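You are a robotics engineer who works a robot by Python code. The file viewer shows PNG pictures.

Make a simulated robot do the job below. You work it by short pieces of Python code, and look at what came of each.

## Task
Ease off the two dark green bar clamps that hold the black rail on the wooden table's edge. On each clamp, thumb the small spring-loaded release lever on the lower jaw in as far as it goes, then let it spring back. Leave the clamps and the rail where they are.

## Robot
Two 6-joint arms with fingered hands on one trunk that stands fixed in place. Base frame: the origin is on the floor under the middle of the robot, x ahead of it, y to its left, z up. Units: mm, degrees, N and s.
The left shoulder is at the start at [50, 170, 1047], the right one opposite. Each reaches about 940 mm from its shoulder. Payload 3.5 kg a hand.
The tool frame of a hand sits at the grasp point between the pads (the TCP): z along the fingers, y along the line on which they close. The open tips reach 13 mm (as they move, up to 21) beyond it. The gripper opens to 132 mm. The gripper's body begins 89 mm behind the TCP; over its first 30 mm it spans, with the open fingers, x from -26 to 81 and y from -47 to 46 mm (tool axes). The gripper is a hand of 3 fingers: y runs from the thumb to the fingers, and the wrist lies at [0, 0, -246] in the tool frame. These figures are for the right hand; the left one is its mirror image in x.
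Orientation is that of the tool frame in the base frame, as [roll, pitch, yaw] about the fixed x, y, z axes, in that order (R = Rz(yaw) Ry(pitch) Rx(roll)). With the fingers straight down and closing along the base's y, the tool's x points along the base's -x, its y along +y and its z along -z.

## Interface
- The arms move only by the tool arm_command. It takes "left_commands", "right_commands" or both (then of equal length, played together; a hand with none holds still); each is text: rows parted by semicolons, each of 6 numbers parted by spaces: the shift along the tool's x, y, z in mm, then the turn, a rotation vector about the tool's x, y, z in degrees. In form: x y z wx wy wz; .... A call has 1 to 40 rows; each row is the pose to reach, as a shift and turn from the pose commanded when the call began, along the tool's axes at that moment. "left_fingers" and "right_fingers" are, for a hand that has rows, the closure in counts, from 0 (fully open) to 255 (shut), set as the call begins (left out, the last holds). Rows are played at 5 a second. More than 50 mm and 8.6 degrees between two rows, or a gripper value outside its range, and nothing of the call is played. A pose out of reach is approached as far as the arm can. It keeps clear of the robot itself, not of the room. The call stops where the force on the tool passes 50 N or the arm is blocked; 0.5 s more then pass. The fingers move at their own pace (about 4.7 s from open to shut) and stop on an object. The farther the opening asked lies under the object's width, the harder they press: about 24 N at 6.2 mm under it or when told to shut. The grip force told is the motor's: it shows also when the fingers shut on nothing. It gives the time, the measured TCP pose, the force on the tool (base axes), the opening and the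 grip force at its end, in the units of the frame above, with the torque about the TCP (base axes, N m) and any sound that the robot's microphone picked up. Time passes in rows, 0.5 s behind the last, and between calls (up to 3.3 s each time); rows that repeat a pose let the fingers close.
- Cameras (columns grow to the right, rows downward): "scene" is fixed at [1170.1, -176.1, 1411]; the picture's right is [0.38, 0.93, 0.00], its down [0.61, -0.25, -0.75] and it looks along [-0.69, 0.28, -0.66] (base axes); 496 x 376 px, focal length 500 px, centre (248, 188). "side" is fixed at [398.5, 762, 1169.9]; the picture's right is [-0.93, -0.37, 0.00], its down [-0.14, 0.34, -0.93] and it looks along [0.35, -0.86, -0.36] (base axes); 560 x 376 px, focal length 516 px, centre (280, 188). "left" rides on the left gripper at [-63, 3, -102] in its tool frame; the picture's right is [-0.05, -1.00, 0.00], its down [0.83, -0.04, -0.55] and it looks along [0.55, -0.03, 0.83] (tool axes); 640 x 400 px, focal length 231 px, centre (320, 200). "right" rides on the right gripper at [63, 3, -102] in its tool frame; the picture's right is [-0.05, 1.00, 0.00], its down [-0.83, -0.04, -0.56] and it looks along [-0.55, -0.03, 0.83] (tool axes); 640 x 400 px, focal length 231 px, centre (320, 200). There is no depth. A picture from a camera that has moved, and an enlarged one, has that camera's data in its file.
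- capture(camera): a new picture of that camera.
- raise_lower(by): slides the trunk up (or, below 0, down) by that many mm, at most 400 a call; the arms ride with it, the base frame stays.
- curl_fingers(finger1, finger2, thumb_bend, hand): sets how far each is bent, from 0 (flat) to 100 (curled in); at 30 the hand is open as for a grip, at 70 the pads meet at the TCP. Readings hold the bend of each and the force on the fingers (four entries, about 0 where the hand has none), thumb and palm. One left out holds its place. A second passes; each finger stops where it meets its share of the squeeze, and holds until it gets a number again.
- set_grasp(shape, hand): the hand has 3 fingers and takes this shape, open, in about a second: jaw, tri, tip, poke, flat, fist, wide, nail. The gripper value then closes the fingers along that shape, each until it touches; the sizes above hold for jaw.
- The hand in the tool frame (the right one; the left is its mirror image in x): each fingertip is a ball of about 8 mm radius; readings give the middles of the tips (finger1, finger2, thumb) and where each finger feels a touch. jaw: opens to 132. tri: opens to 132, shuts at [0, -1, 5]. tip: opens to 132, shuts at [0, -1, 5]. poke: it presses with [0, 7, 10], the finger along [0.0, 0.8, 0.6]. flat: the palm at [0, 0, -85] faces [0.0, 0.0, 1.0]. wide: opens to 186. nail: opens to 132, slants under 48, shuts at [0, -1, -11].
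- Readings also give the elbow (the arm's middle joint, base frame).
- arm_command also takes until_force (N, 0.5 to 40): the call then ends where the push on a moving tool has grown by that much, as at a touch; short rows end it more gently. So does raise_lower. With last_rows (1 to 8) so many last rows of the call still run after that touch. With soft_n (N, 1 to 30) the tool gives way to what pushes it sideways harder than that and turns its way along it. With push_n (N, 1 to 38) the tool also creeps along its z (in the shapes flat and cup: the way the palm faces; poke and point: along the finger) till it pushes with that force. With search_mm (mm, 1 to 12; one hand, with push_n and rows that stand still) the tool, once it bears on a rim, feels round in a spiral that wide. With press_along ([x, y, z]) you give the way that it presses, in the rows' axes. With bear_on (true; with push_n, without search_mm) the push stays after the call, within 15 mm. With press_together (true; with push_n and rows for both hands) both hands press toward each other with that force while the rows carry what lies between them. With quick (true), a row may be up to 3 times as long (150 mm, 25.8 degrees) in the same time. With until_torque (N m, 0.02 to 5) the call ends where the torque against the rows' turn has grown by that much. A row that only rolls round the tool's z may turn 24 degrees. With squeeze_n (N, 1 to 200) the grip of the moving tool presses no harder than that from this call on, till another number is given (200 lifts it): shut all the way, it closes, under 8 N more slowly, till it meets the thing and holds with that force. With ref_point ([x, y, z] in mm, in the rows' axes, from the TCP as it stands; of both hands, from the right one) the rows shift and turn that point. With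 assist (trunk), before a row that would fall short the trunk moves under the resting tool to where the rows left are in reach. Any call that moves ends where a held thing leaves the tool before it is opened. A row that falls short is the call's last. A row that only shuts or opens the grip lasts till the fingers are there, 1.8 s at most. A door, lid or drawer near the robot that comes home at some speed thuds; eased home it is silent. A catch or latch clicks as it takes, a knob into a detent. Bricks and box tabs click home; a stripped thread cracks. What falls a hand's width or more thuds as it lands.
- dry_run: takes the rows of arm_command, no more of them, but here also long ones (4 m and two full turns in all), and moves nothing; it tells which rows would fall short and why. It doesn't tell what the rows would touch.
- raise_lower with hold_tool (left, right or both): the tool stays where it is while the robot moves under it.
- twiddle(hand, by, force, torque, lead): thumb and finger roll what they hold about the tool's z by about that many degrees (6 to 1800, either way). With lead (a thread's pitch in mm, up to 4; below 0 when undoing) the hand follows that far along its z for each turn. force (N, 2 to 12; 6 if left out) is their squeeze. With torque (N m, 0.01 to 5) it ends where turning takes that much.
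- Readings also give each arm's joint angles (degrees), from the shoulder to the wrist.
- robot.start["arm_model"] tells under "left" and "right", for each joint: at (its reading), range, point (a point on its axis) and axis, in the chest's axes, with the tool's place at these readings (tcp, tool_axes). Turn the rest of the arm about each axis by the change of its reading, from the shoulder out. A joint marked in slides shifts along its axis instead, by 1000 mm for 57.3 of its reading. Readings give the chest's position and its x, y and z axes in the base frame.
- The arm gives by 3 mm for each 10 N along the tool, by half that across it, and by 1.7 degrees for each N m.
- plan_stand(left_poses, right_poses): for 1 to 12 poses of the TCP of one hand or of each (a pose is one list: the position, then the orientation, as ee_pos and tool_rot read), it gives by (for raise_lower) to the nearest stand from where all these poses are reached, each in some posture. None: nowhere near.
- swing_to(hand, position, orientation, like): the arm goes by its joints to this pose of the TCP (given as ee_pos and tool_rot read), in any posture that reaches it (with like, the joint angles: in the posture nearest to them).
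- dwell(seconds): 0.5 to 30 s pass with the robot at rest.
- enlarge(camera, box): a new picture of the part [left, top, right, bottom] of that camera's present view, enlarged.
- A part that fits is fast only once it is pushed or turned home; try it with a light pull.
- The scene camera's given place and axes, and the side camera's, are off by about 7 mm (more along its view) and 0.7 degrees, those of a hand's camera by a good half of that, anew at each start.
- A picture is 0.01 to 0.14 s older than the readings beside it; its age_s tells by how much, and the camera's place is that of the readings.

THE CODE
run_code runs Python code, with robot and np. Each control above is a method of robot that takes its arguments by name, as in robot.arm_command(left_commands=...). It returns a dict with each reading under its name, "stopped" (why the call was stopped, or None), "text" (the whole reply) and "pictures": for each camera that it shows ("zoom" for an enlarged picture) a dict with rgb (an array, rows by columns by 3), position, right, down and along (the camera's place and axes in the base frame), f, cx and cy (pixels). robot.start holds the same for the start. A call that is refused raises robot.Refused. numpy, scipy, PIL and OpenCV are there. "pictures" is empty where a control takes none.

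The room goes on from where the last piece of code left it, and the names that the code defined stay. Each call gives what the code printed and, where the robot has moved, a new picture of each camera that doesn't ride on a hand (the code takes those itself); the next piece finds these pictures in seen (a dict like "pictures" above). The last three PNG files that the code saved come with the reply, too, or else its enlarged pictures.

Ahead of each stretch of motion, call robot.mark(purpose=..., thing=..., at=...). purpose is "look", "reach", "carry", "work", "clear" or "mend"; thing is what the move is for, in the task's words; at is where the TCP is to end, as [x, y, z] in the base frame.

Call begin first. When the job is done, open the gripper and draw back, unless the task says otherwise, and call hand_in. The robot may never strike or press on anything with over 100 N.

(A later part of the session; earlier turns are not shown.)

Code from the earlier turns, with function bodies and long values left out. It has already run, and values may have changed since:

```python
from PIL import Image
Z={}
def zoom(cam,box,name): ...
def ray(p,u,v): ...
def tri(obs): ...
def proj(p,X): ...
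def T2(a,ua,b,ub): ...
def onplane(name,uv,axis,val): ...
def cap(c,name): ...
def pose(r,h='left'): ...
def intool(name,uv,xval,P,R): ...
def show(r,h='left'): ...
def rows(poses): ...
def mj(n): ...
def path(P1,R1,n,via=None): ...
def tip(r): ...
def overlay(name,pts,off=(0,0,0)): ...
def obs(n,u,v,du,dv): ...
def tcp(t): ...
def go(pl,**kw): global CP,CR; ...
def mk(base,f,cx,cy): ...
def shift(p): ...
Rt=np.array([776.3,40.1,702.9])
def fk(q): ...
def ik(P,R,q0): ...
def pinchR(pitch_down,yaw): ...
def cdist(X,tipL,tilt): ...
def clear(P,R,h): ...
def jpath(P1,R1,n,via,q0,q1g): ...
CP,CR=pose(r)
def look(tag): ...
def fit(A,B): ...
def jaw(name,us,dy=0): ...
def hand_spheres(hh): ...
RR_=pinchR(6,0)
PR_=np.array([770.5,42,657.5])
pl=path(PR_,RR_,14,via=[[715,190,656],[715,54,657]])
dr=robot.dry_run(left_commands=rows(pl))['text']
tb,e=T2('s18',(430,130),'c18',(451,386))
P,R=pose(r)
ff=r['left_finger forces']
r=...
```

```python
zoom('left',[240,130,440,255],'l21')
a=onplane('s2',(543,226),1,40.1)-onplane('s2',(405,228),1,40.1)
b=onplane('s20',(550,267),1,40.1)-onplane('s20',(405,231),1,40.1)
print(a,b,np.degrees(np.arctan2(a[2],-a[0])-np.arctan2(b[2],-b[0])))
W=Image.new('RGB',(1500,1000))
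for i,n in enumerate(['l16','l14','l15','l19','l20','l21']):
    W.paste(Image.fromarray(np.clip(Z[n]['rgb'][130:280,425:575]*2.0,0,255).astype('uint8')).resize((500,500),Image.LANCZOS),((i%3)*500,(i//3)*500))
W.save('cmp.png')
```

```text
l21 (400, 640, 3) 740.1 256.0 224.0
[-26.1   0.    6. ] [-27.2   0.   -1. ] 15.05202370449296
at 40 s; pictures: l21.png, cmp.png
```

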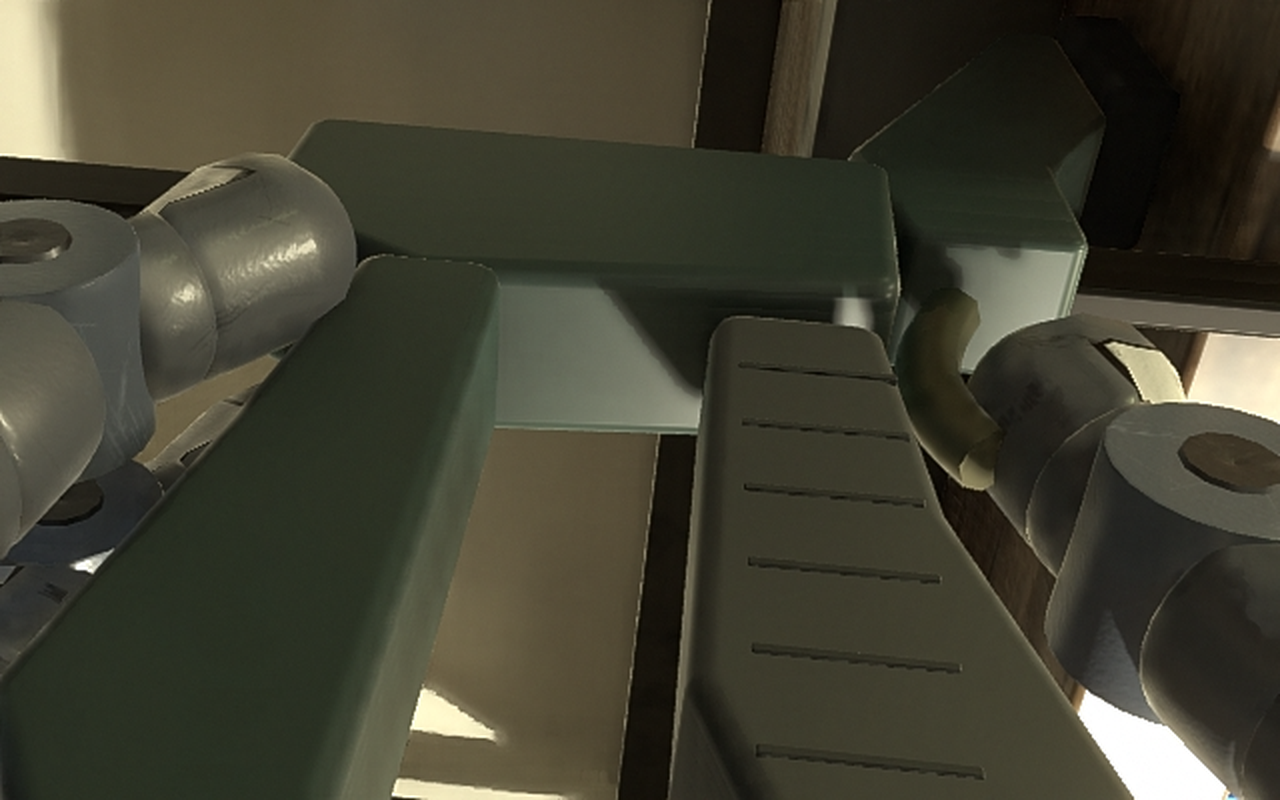

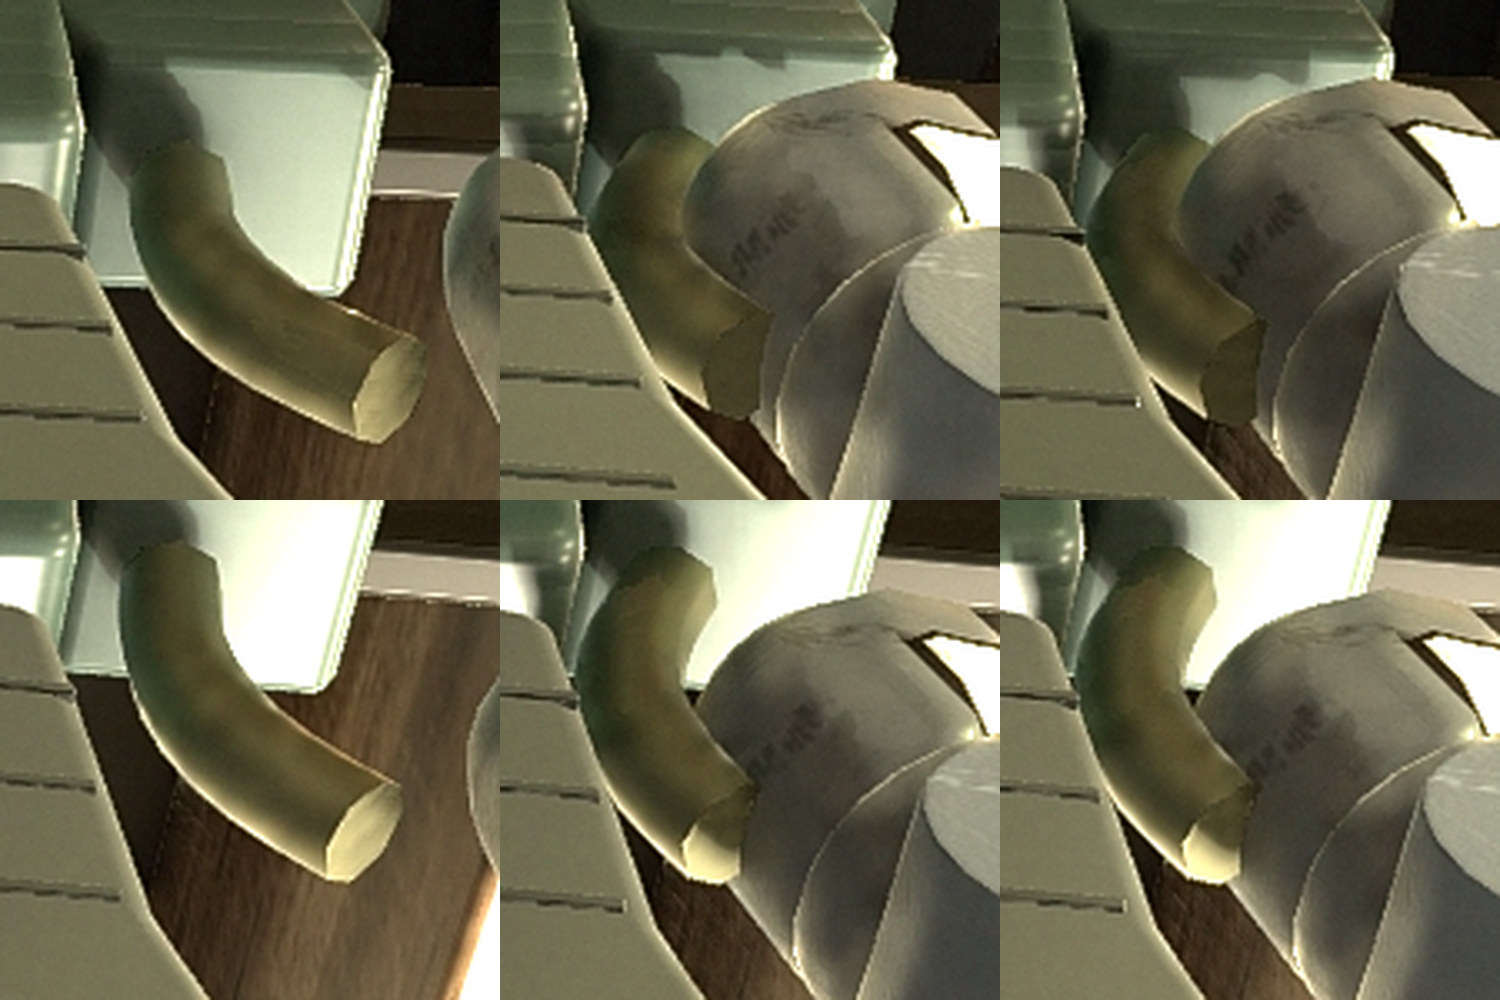

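```python
r=robot.dwell(seconds=0.5); show(r)
zoom('left',[240,130,440,255],'l21')
zoom('side',[190,245,283,315],'s21')
W=Image.new('RGB',(1500,1000))
for i,n in enumerate(['l16','l14','l15','l19','l20','l21']):
    W.paste(Image.fromarray(np.clip(Z[n]['rgb'][130:280,425:575]*2.0,0,255).astype('uint8')).resize((500,500),Image.LANCZOS),((i%3)*500,(i//3)*500))
W.save('cmp.png')
```

```text
stopped None
clock: 40.3
left_ee_pos: [770.8, 44.2, 658.1]
left_tool_rot: [-96.3, 0.2, -89.9]
left_ft_force: [1.9, -0.2, -0.7]
left_mean force: [1.32, -0.04, -0.07]
left_wrist_torque: [0.01, 0.21, -0.02]
left_finger_gap: 56.2
left_finger_force: 11.5
left_shape: fingers
left_bend: [58.0, 58.0, 48.0]
left_finger forces: [5.1, 6.8, 0.0, 0.0, 11.0, 0.1]
left_fingertips: [[-12.1, 26.8, 6.7], [12.0, 27.2, 6.3], [0.4, -43.2, 2.9]]
left_touch: [[-9.4, 22.3, 5.2], [9.3, 21.8, 4.4], [1.0, -36.7, 2.6]]
left_joint angles: [-15.1, 61.1, 0.0, 8.1, 35.2, 26.9, 149.3]
left_elbow: [438.6, 64.4, 734.2]
trunk travel left (down, up): [-442.0, 268.0]
chest position: [1.2, -1.3, 956.7]
l21 (400, 640, 3) 740.1 256.0 224.0
s21 (376, 560, 3) 2774.5 513.7 -306.2
at 40 s; pictures: scene, side, l21.png, s21.png, cmp.png
```

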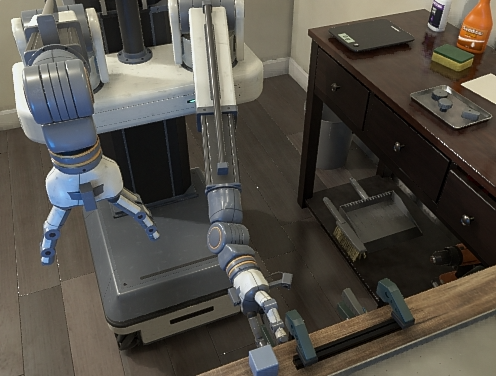

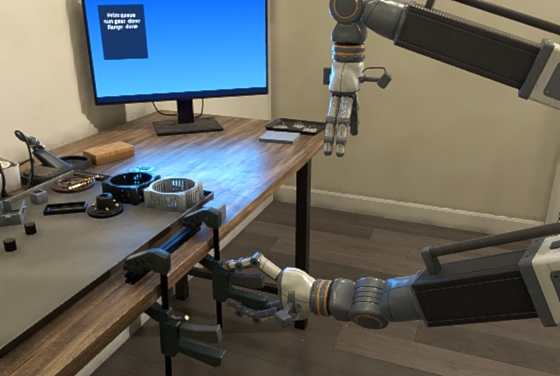

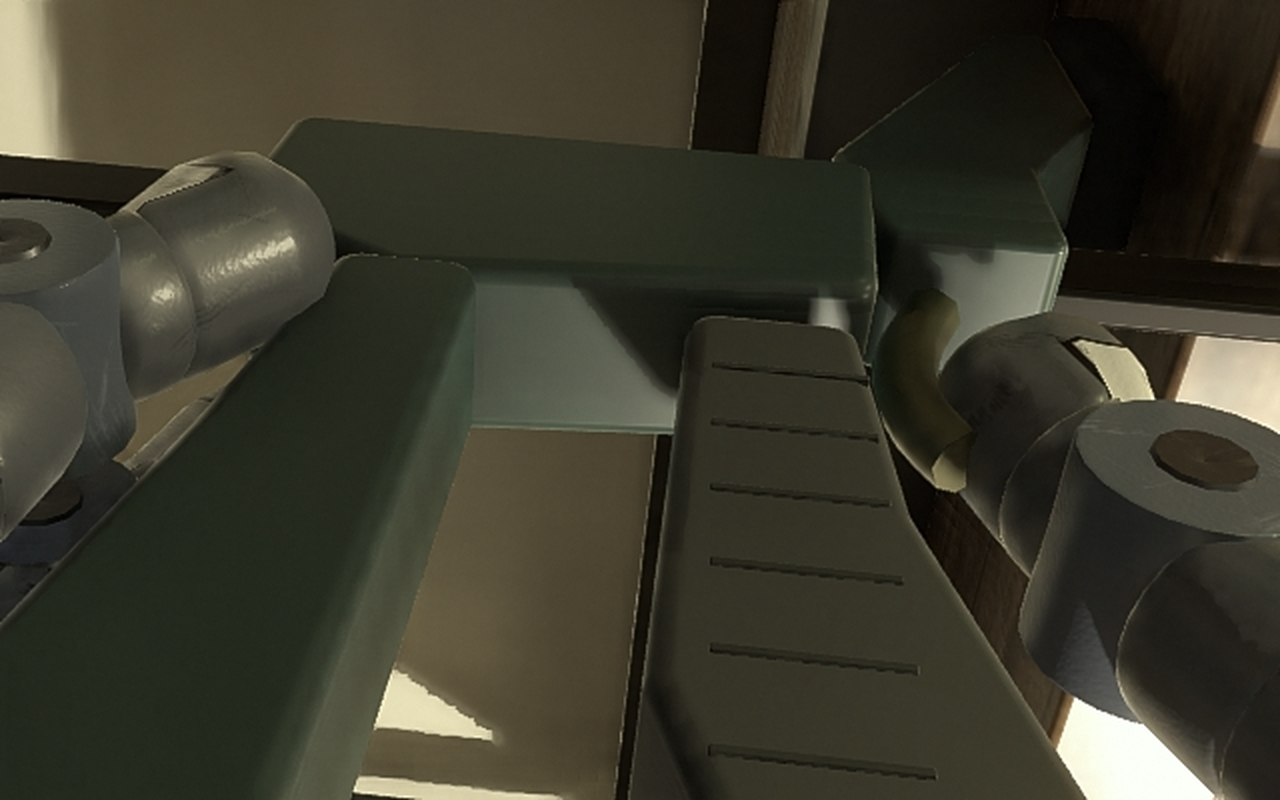

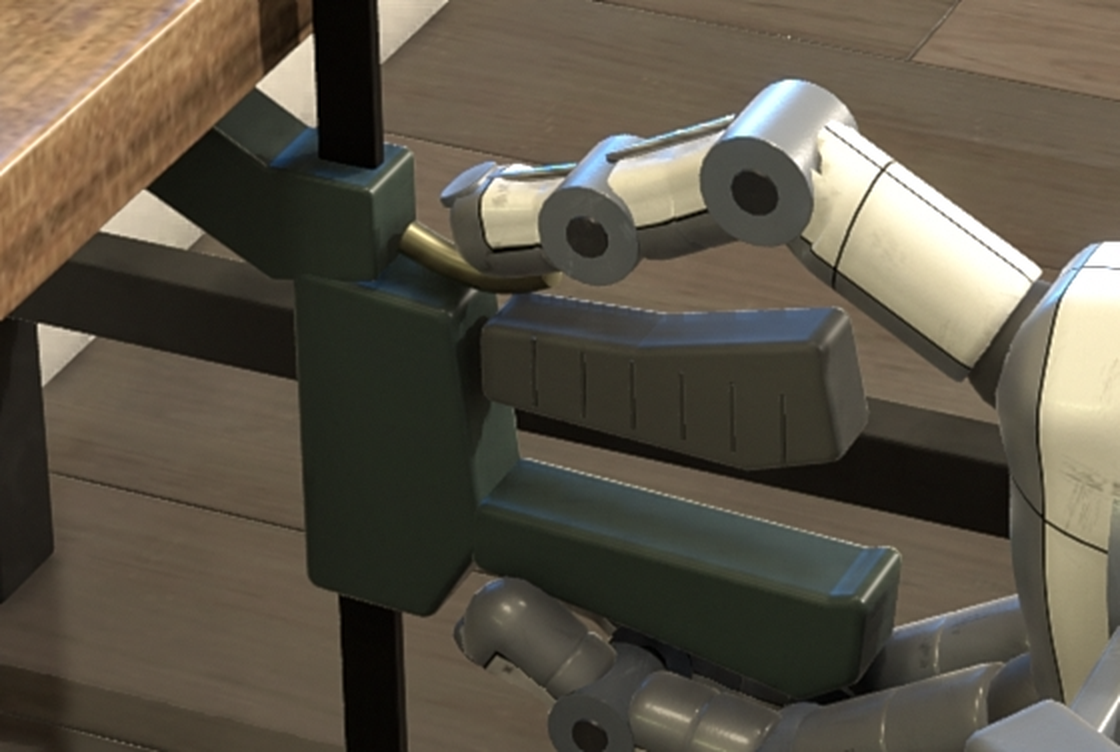

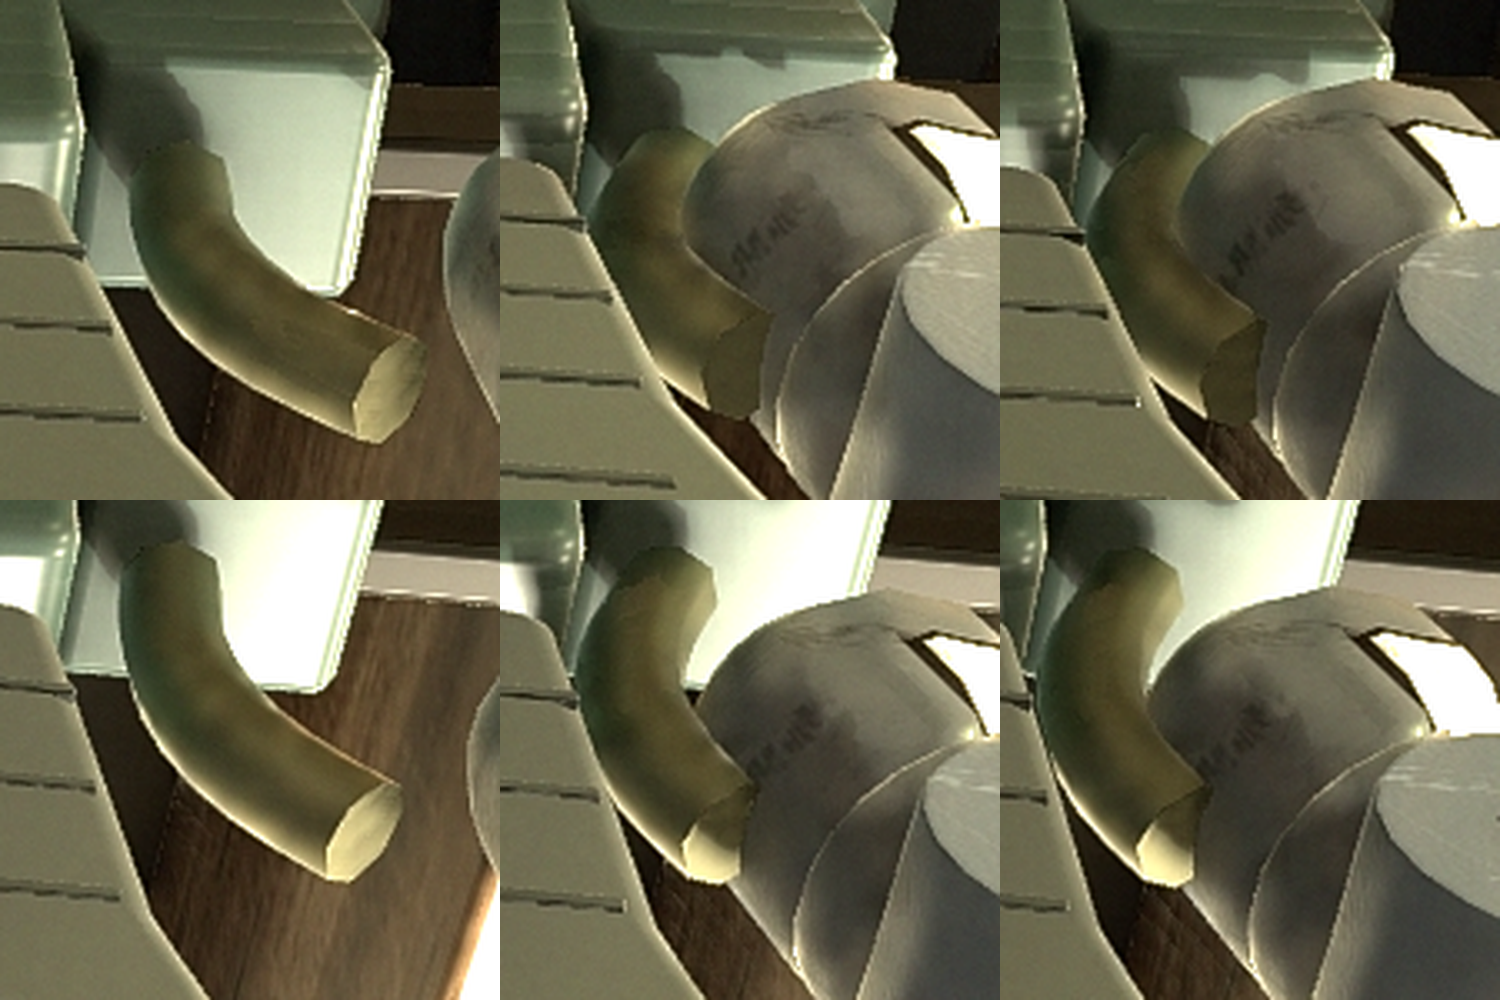

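```python
robot.mark(purpose='clear',thing='release lever of the right bar clamp',at=[float(v) for v in CP.round()])
r=robot.curl_fingers(thumb_bend=30,hand='left'); show(r)
zoom('side',[190,245,283,315],'s22')
r=robot.curl_fingers(finger1=30,finger2=30,hand='left'); show(r)
zoom('side',[190,245,283,315],'s23')
zoom('side',[165,190,258,260],'s23h')
```

```text
stopped None
clock: 41.2
left_ee_pos: [770.1, 42.7, 657.3]
left_tool_rot: [-95.7, 0.3, -89.9]
left_ft_force: [-1.0, -0.7, -0.4]
left_mean force: [0.47, 0.12, 0.07]
left_wrist_torque: [0.0, -0.1, -0.06]
left_finger_gap: 63.0
left_finger_force: 4.2
left_shape: fingers
left_bend: [56.0, 56.0, 56.0]
left_finger forces: [2.4, 2.4, 0.0, 0.0, 2.9, 0.0]
left_fingertips: [[-12.4, 30.1, 7.3], [11.7, 30.3, 6.5], [-0.3, -47.5, 8.1]]
left_touch: [[-8.1, 25.4, 5.9], [9.3, 25.3, 6.1], [0.3, -40.6, -2.0]]
left_joint angles: [-15.1, 60.9, 0.0, 8.1, 34.5, 27.5, 150.0]
left_elbow: [440.7, 64.1, 733.0]
trunk travel left (down, up): [-442.0, 268.0]
chest position: [1.0, -1.3, 956.7]
s22 (376, 560, 3) 2774.5 513.7 -306.2
stopped None
clock: 42.7
left_ee_pos: [770.3, 42.8, 657.5]
left_tool_rot: [-95.7, 0.3, -89.9]
left_ft_force: [-0.6, 0.4, 0.5]
left_mean force: [-0.05, 0.29, 0.03]
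left_wrist_torque: [-0.01, 0.0, 0.0]
left_finger_gap: 117.1
left_finger_force: 0.1
left_shape: fingers
left_bend: [37.0, 38.0, 32.0]
left_finger forces: [0.0, 0.1, 0.1, 0.1, 0.0, 0.0]
left_fingertips: [[-11.2, 61.5, 6.6], [11.8, 61.1, 8.6], [0.0, -69.6, 6.4]]
left_joint angles: [-15.1, 60.9, 0.0, 8.1, 34.7, 27.4, 149.9]
left_elbow: [439.9, 65.6, 731.6]
trunk travel left (down, up): [-442.0, 268.0]
chest position: [1.0, -1.3, 956.7]
s23 (376, 560, 3) 2774.5 513.7 -306.2
s23h (376, 560, 3) 2774.5 647.9 -10.7
at 43 s; pictures: scene, side, s22.png, s23.png, s23h.png
```

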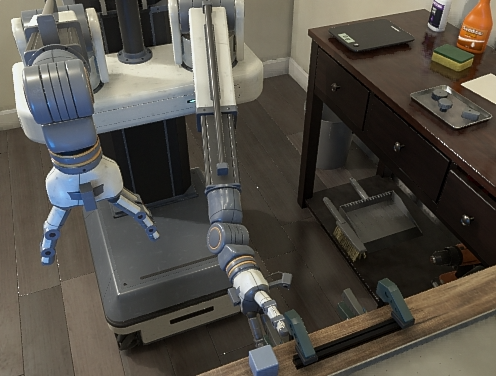

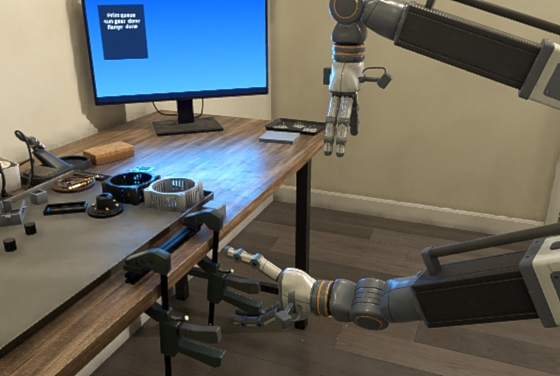

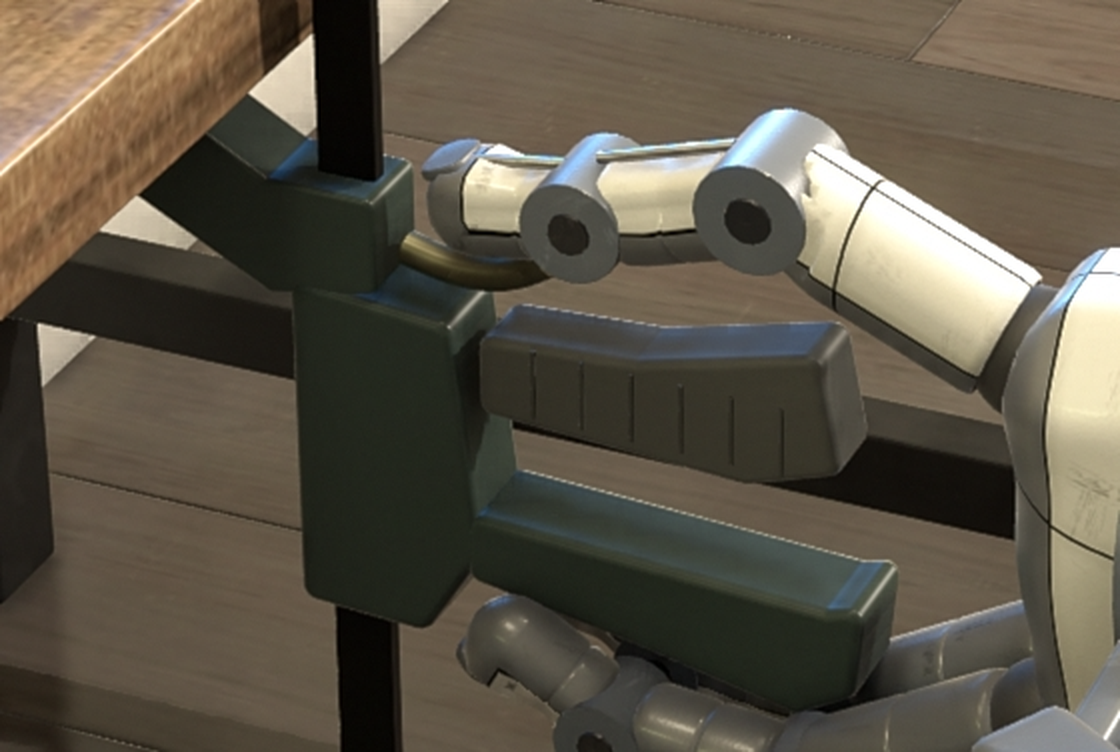

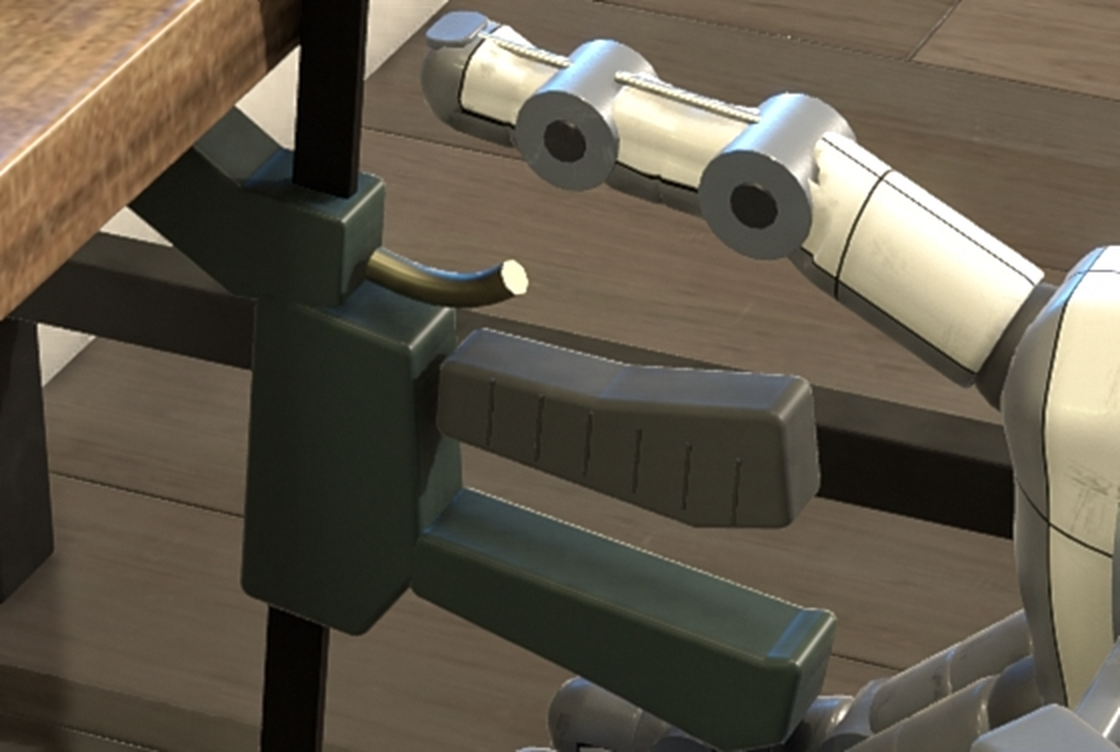

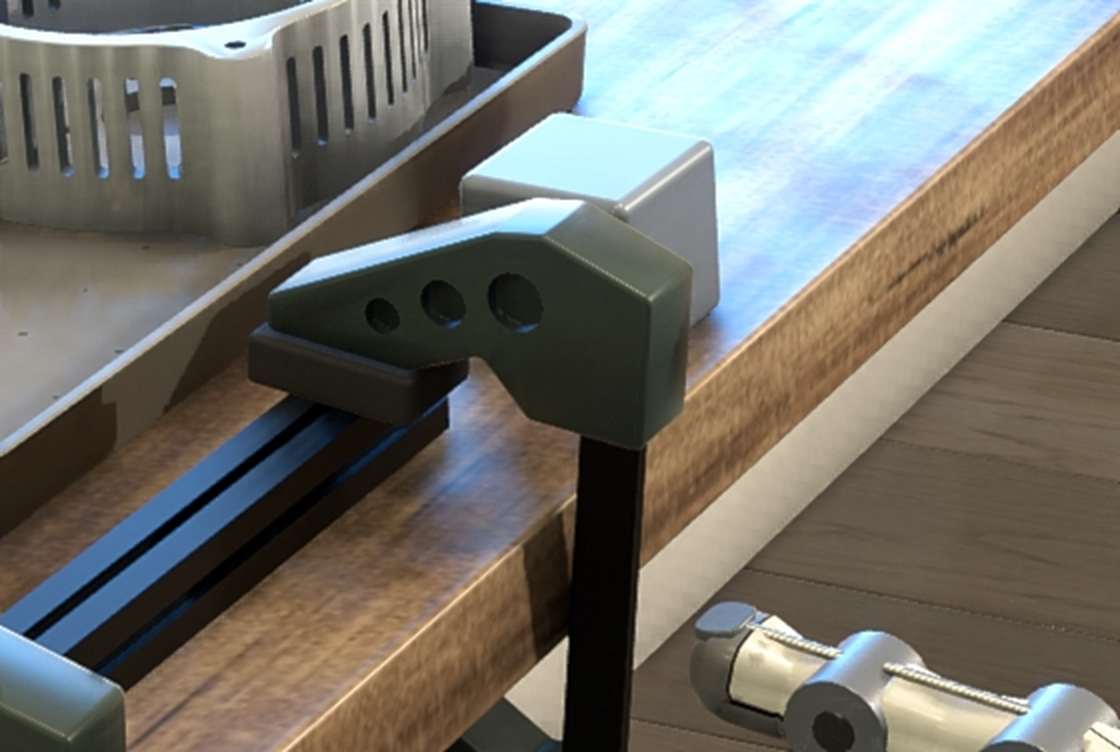

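```python
TR=onplane('s23',(514,277),1,40.5)+[-6,2,-1];tiltR=6.5;print(TR)
P1=np.array([645,44,668.])
pl=path(P1,CR,9,via=[[720,42,650]])
for P,R in pl: print(P.round(),clear(P,R,(62,70)))
dr=robot.dry_run(left_commands=rows(pl))['text'];print(dr)
assert dr.startswith('every row')
robot.mark(purpose='clear',thing='right bar clamp',at=[float(v) for v in P1])
r=go(pl)
zoom('side',[190,245,283,315],'s24')
zoom('side',[110,190,290,376],'s25')
zoom('scene',[240,260,430,376],'c25')
```

```text
[775.4  42.5 691.5]
[767.  42. 657.] (2.9, 'f1', 'R', 'handle')
[757.  42. 656.] (6.8, 'f1', 'R', 'handle')
[743.  42. 655.] (10.9, 'f1', 'R', 'handle')
[724.  42. 656.] (13.8, 'f1', 'R', 'handle')
[703.  43. 657.] (21.8, 'f2', 'R', 'handle')
[682.  43. 660.] (37.2, 'f2', 'R', 'handle')
[664.  44. 664.] (53.6, 'f1', 'R', 'handle')
[650.  44. 667.] (66.0, 'f2', 'R', 'handle')
[645.  44. 668.] (70.8, 'f2', 'R', 'handle')
every row is in reach
left fingertips at the last pose, as now bent (base frame): [[646.0, 56.0, 605.0], [647.0, 32.0, 605.0], [658.0, 44.0, 735.0]]
stopped None
clock: 45.5
left_ee_pos: [645.7, 42.9, 665.1]
left_tool_rot: [-95.7, 0.3, -89.9]
left_ft_force: [0.5, -0.2, 0.0]
left_wrist_torque: [0.02, 0.0, -0.03]
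left_finger_gap: 134.6
left_finger_force: 0.0
left_shape: fingers
left_bend: [30.0, 30.0, 31.0]
left_finger forces: [0.0, 0.0, 0.0, 0.1, 0.0, 0.0]
left_fingertips: [[-11.7, 74.1, 5.2], [12.4, 74.7, 4.9], [0.2, -75.3, 3.6]]
left_joint angles: [-19.9, 54.5, 0.0, 2.1, 36.4, 35.0, 150.8]
left_elbow: [323.8, 71.9, 750.2]
left joints allow a turn about the tool's z of: [320.0, -20.0]
trunk travel left (down, up): [-442.0, 268.0]
chest position: [0.9, -1.3, 956.7]
thumb [656.8  42.3 739.7]
s24 (376, 560, 3) 2774.5 513.7 -306.2
s25 (376, 560, 3) 1044.2 441.7 -4.0
c25 (376, 496, 3) 1304.7 20.9 -114.8
at 46 s; pictures: scene, side, s24.png, s25.png, c25.png
```

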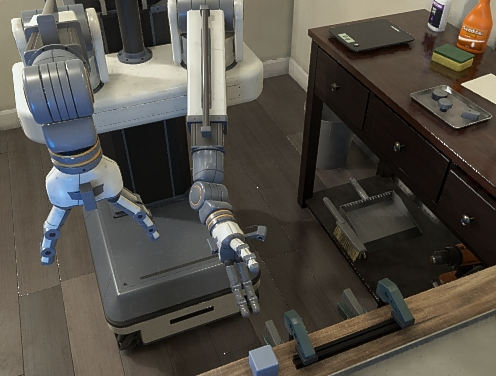

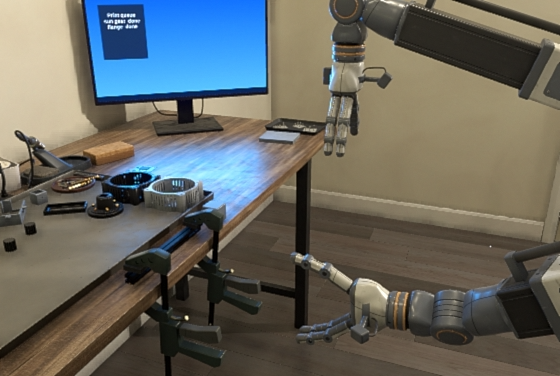

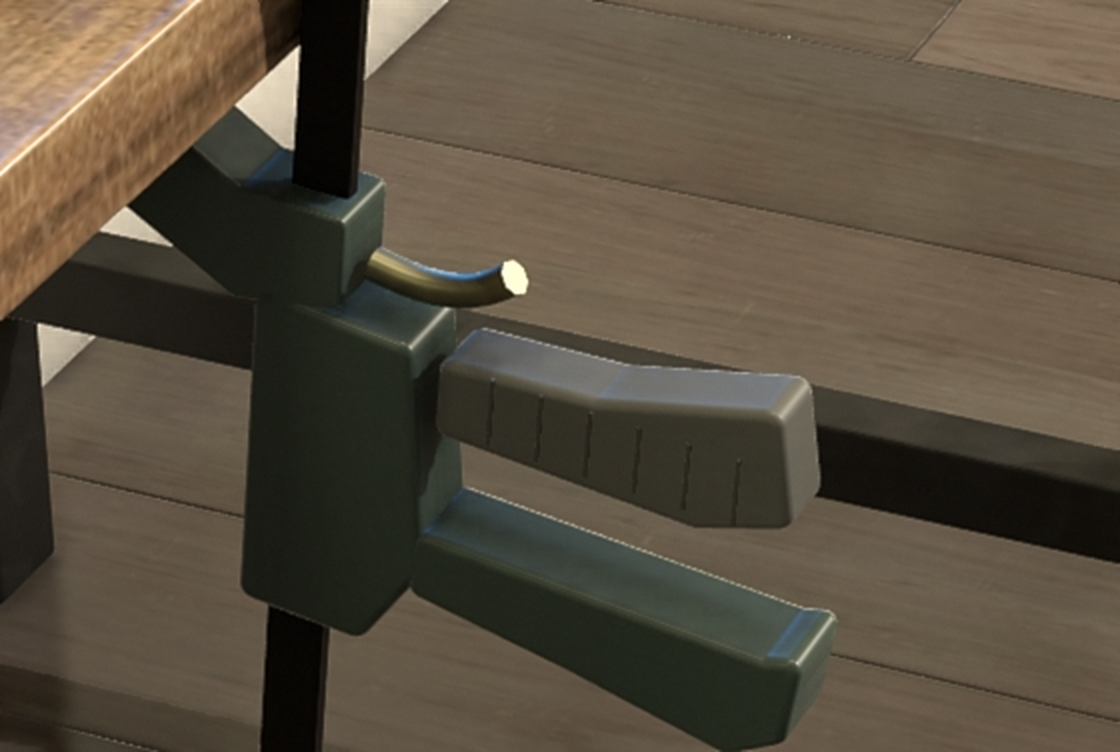

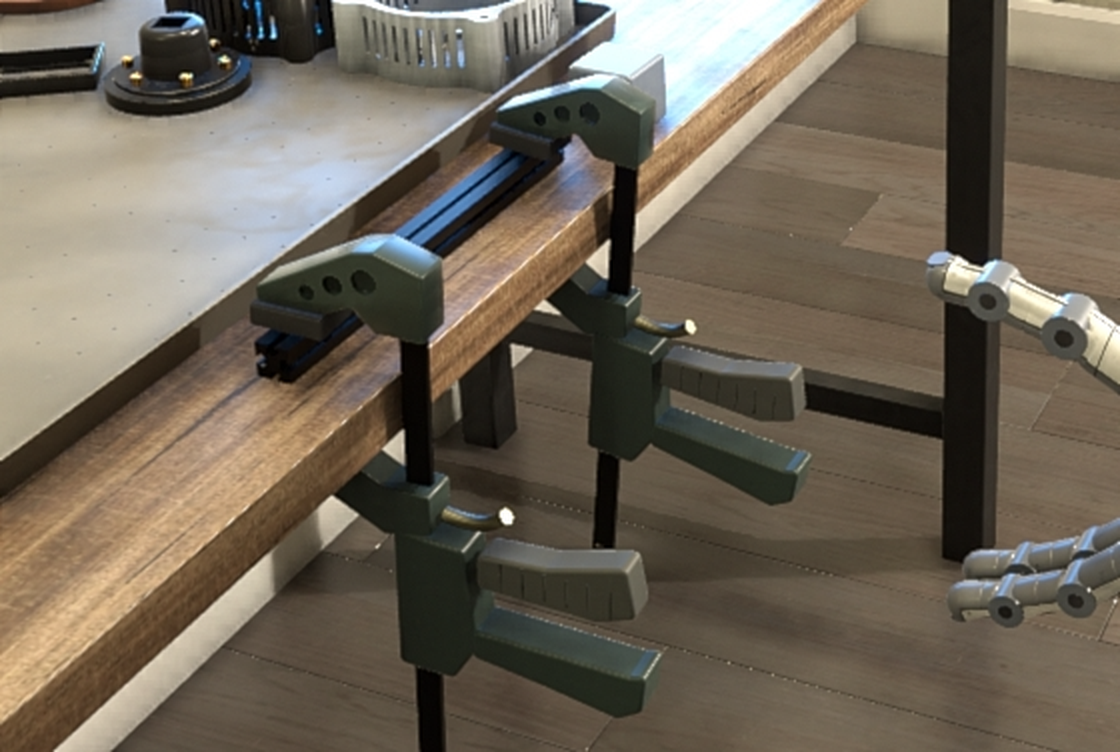

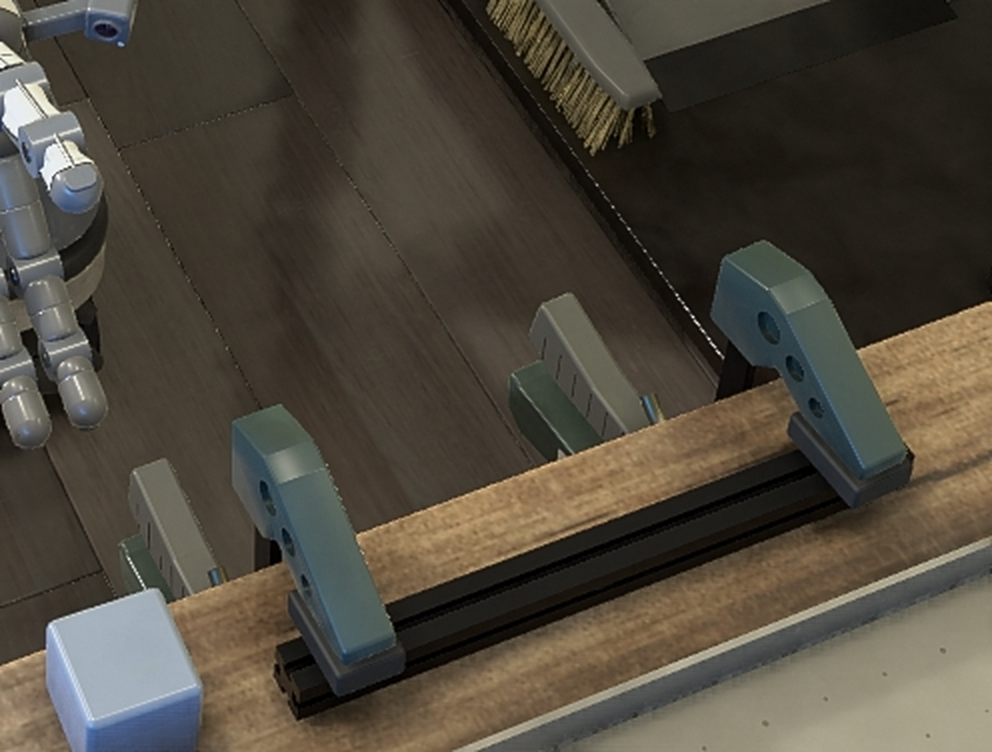

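Request:
hand_in()

```text
Handed in.
```

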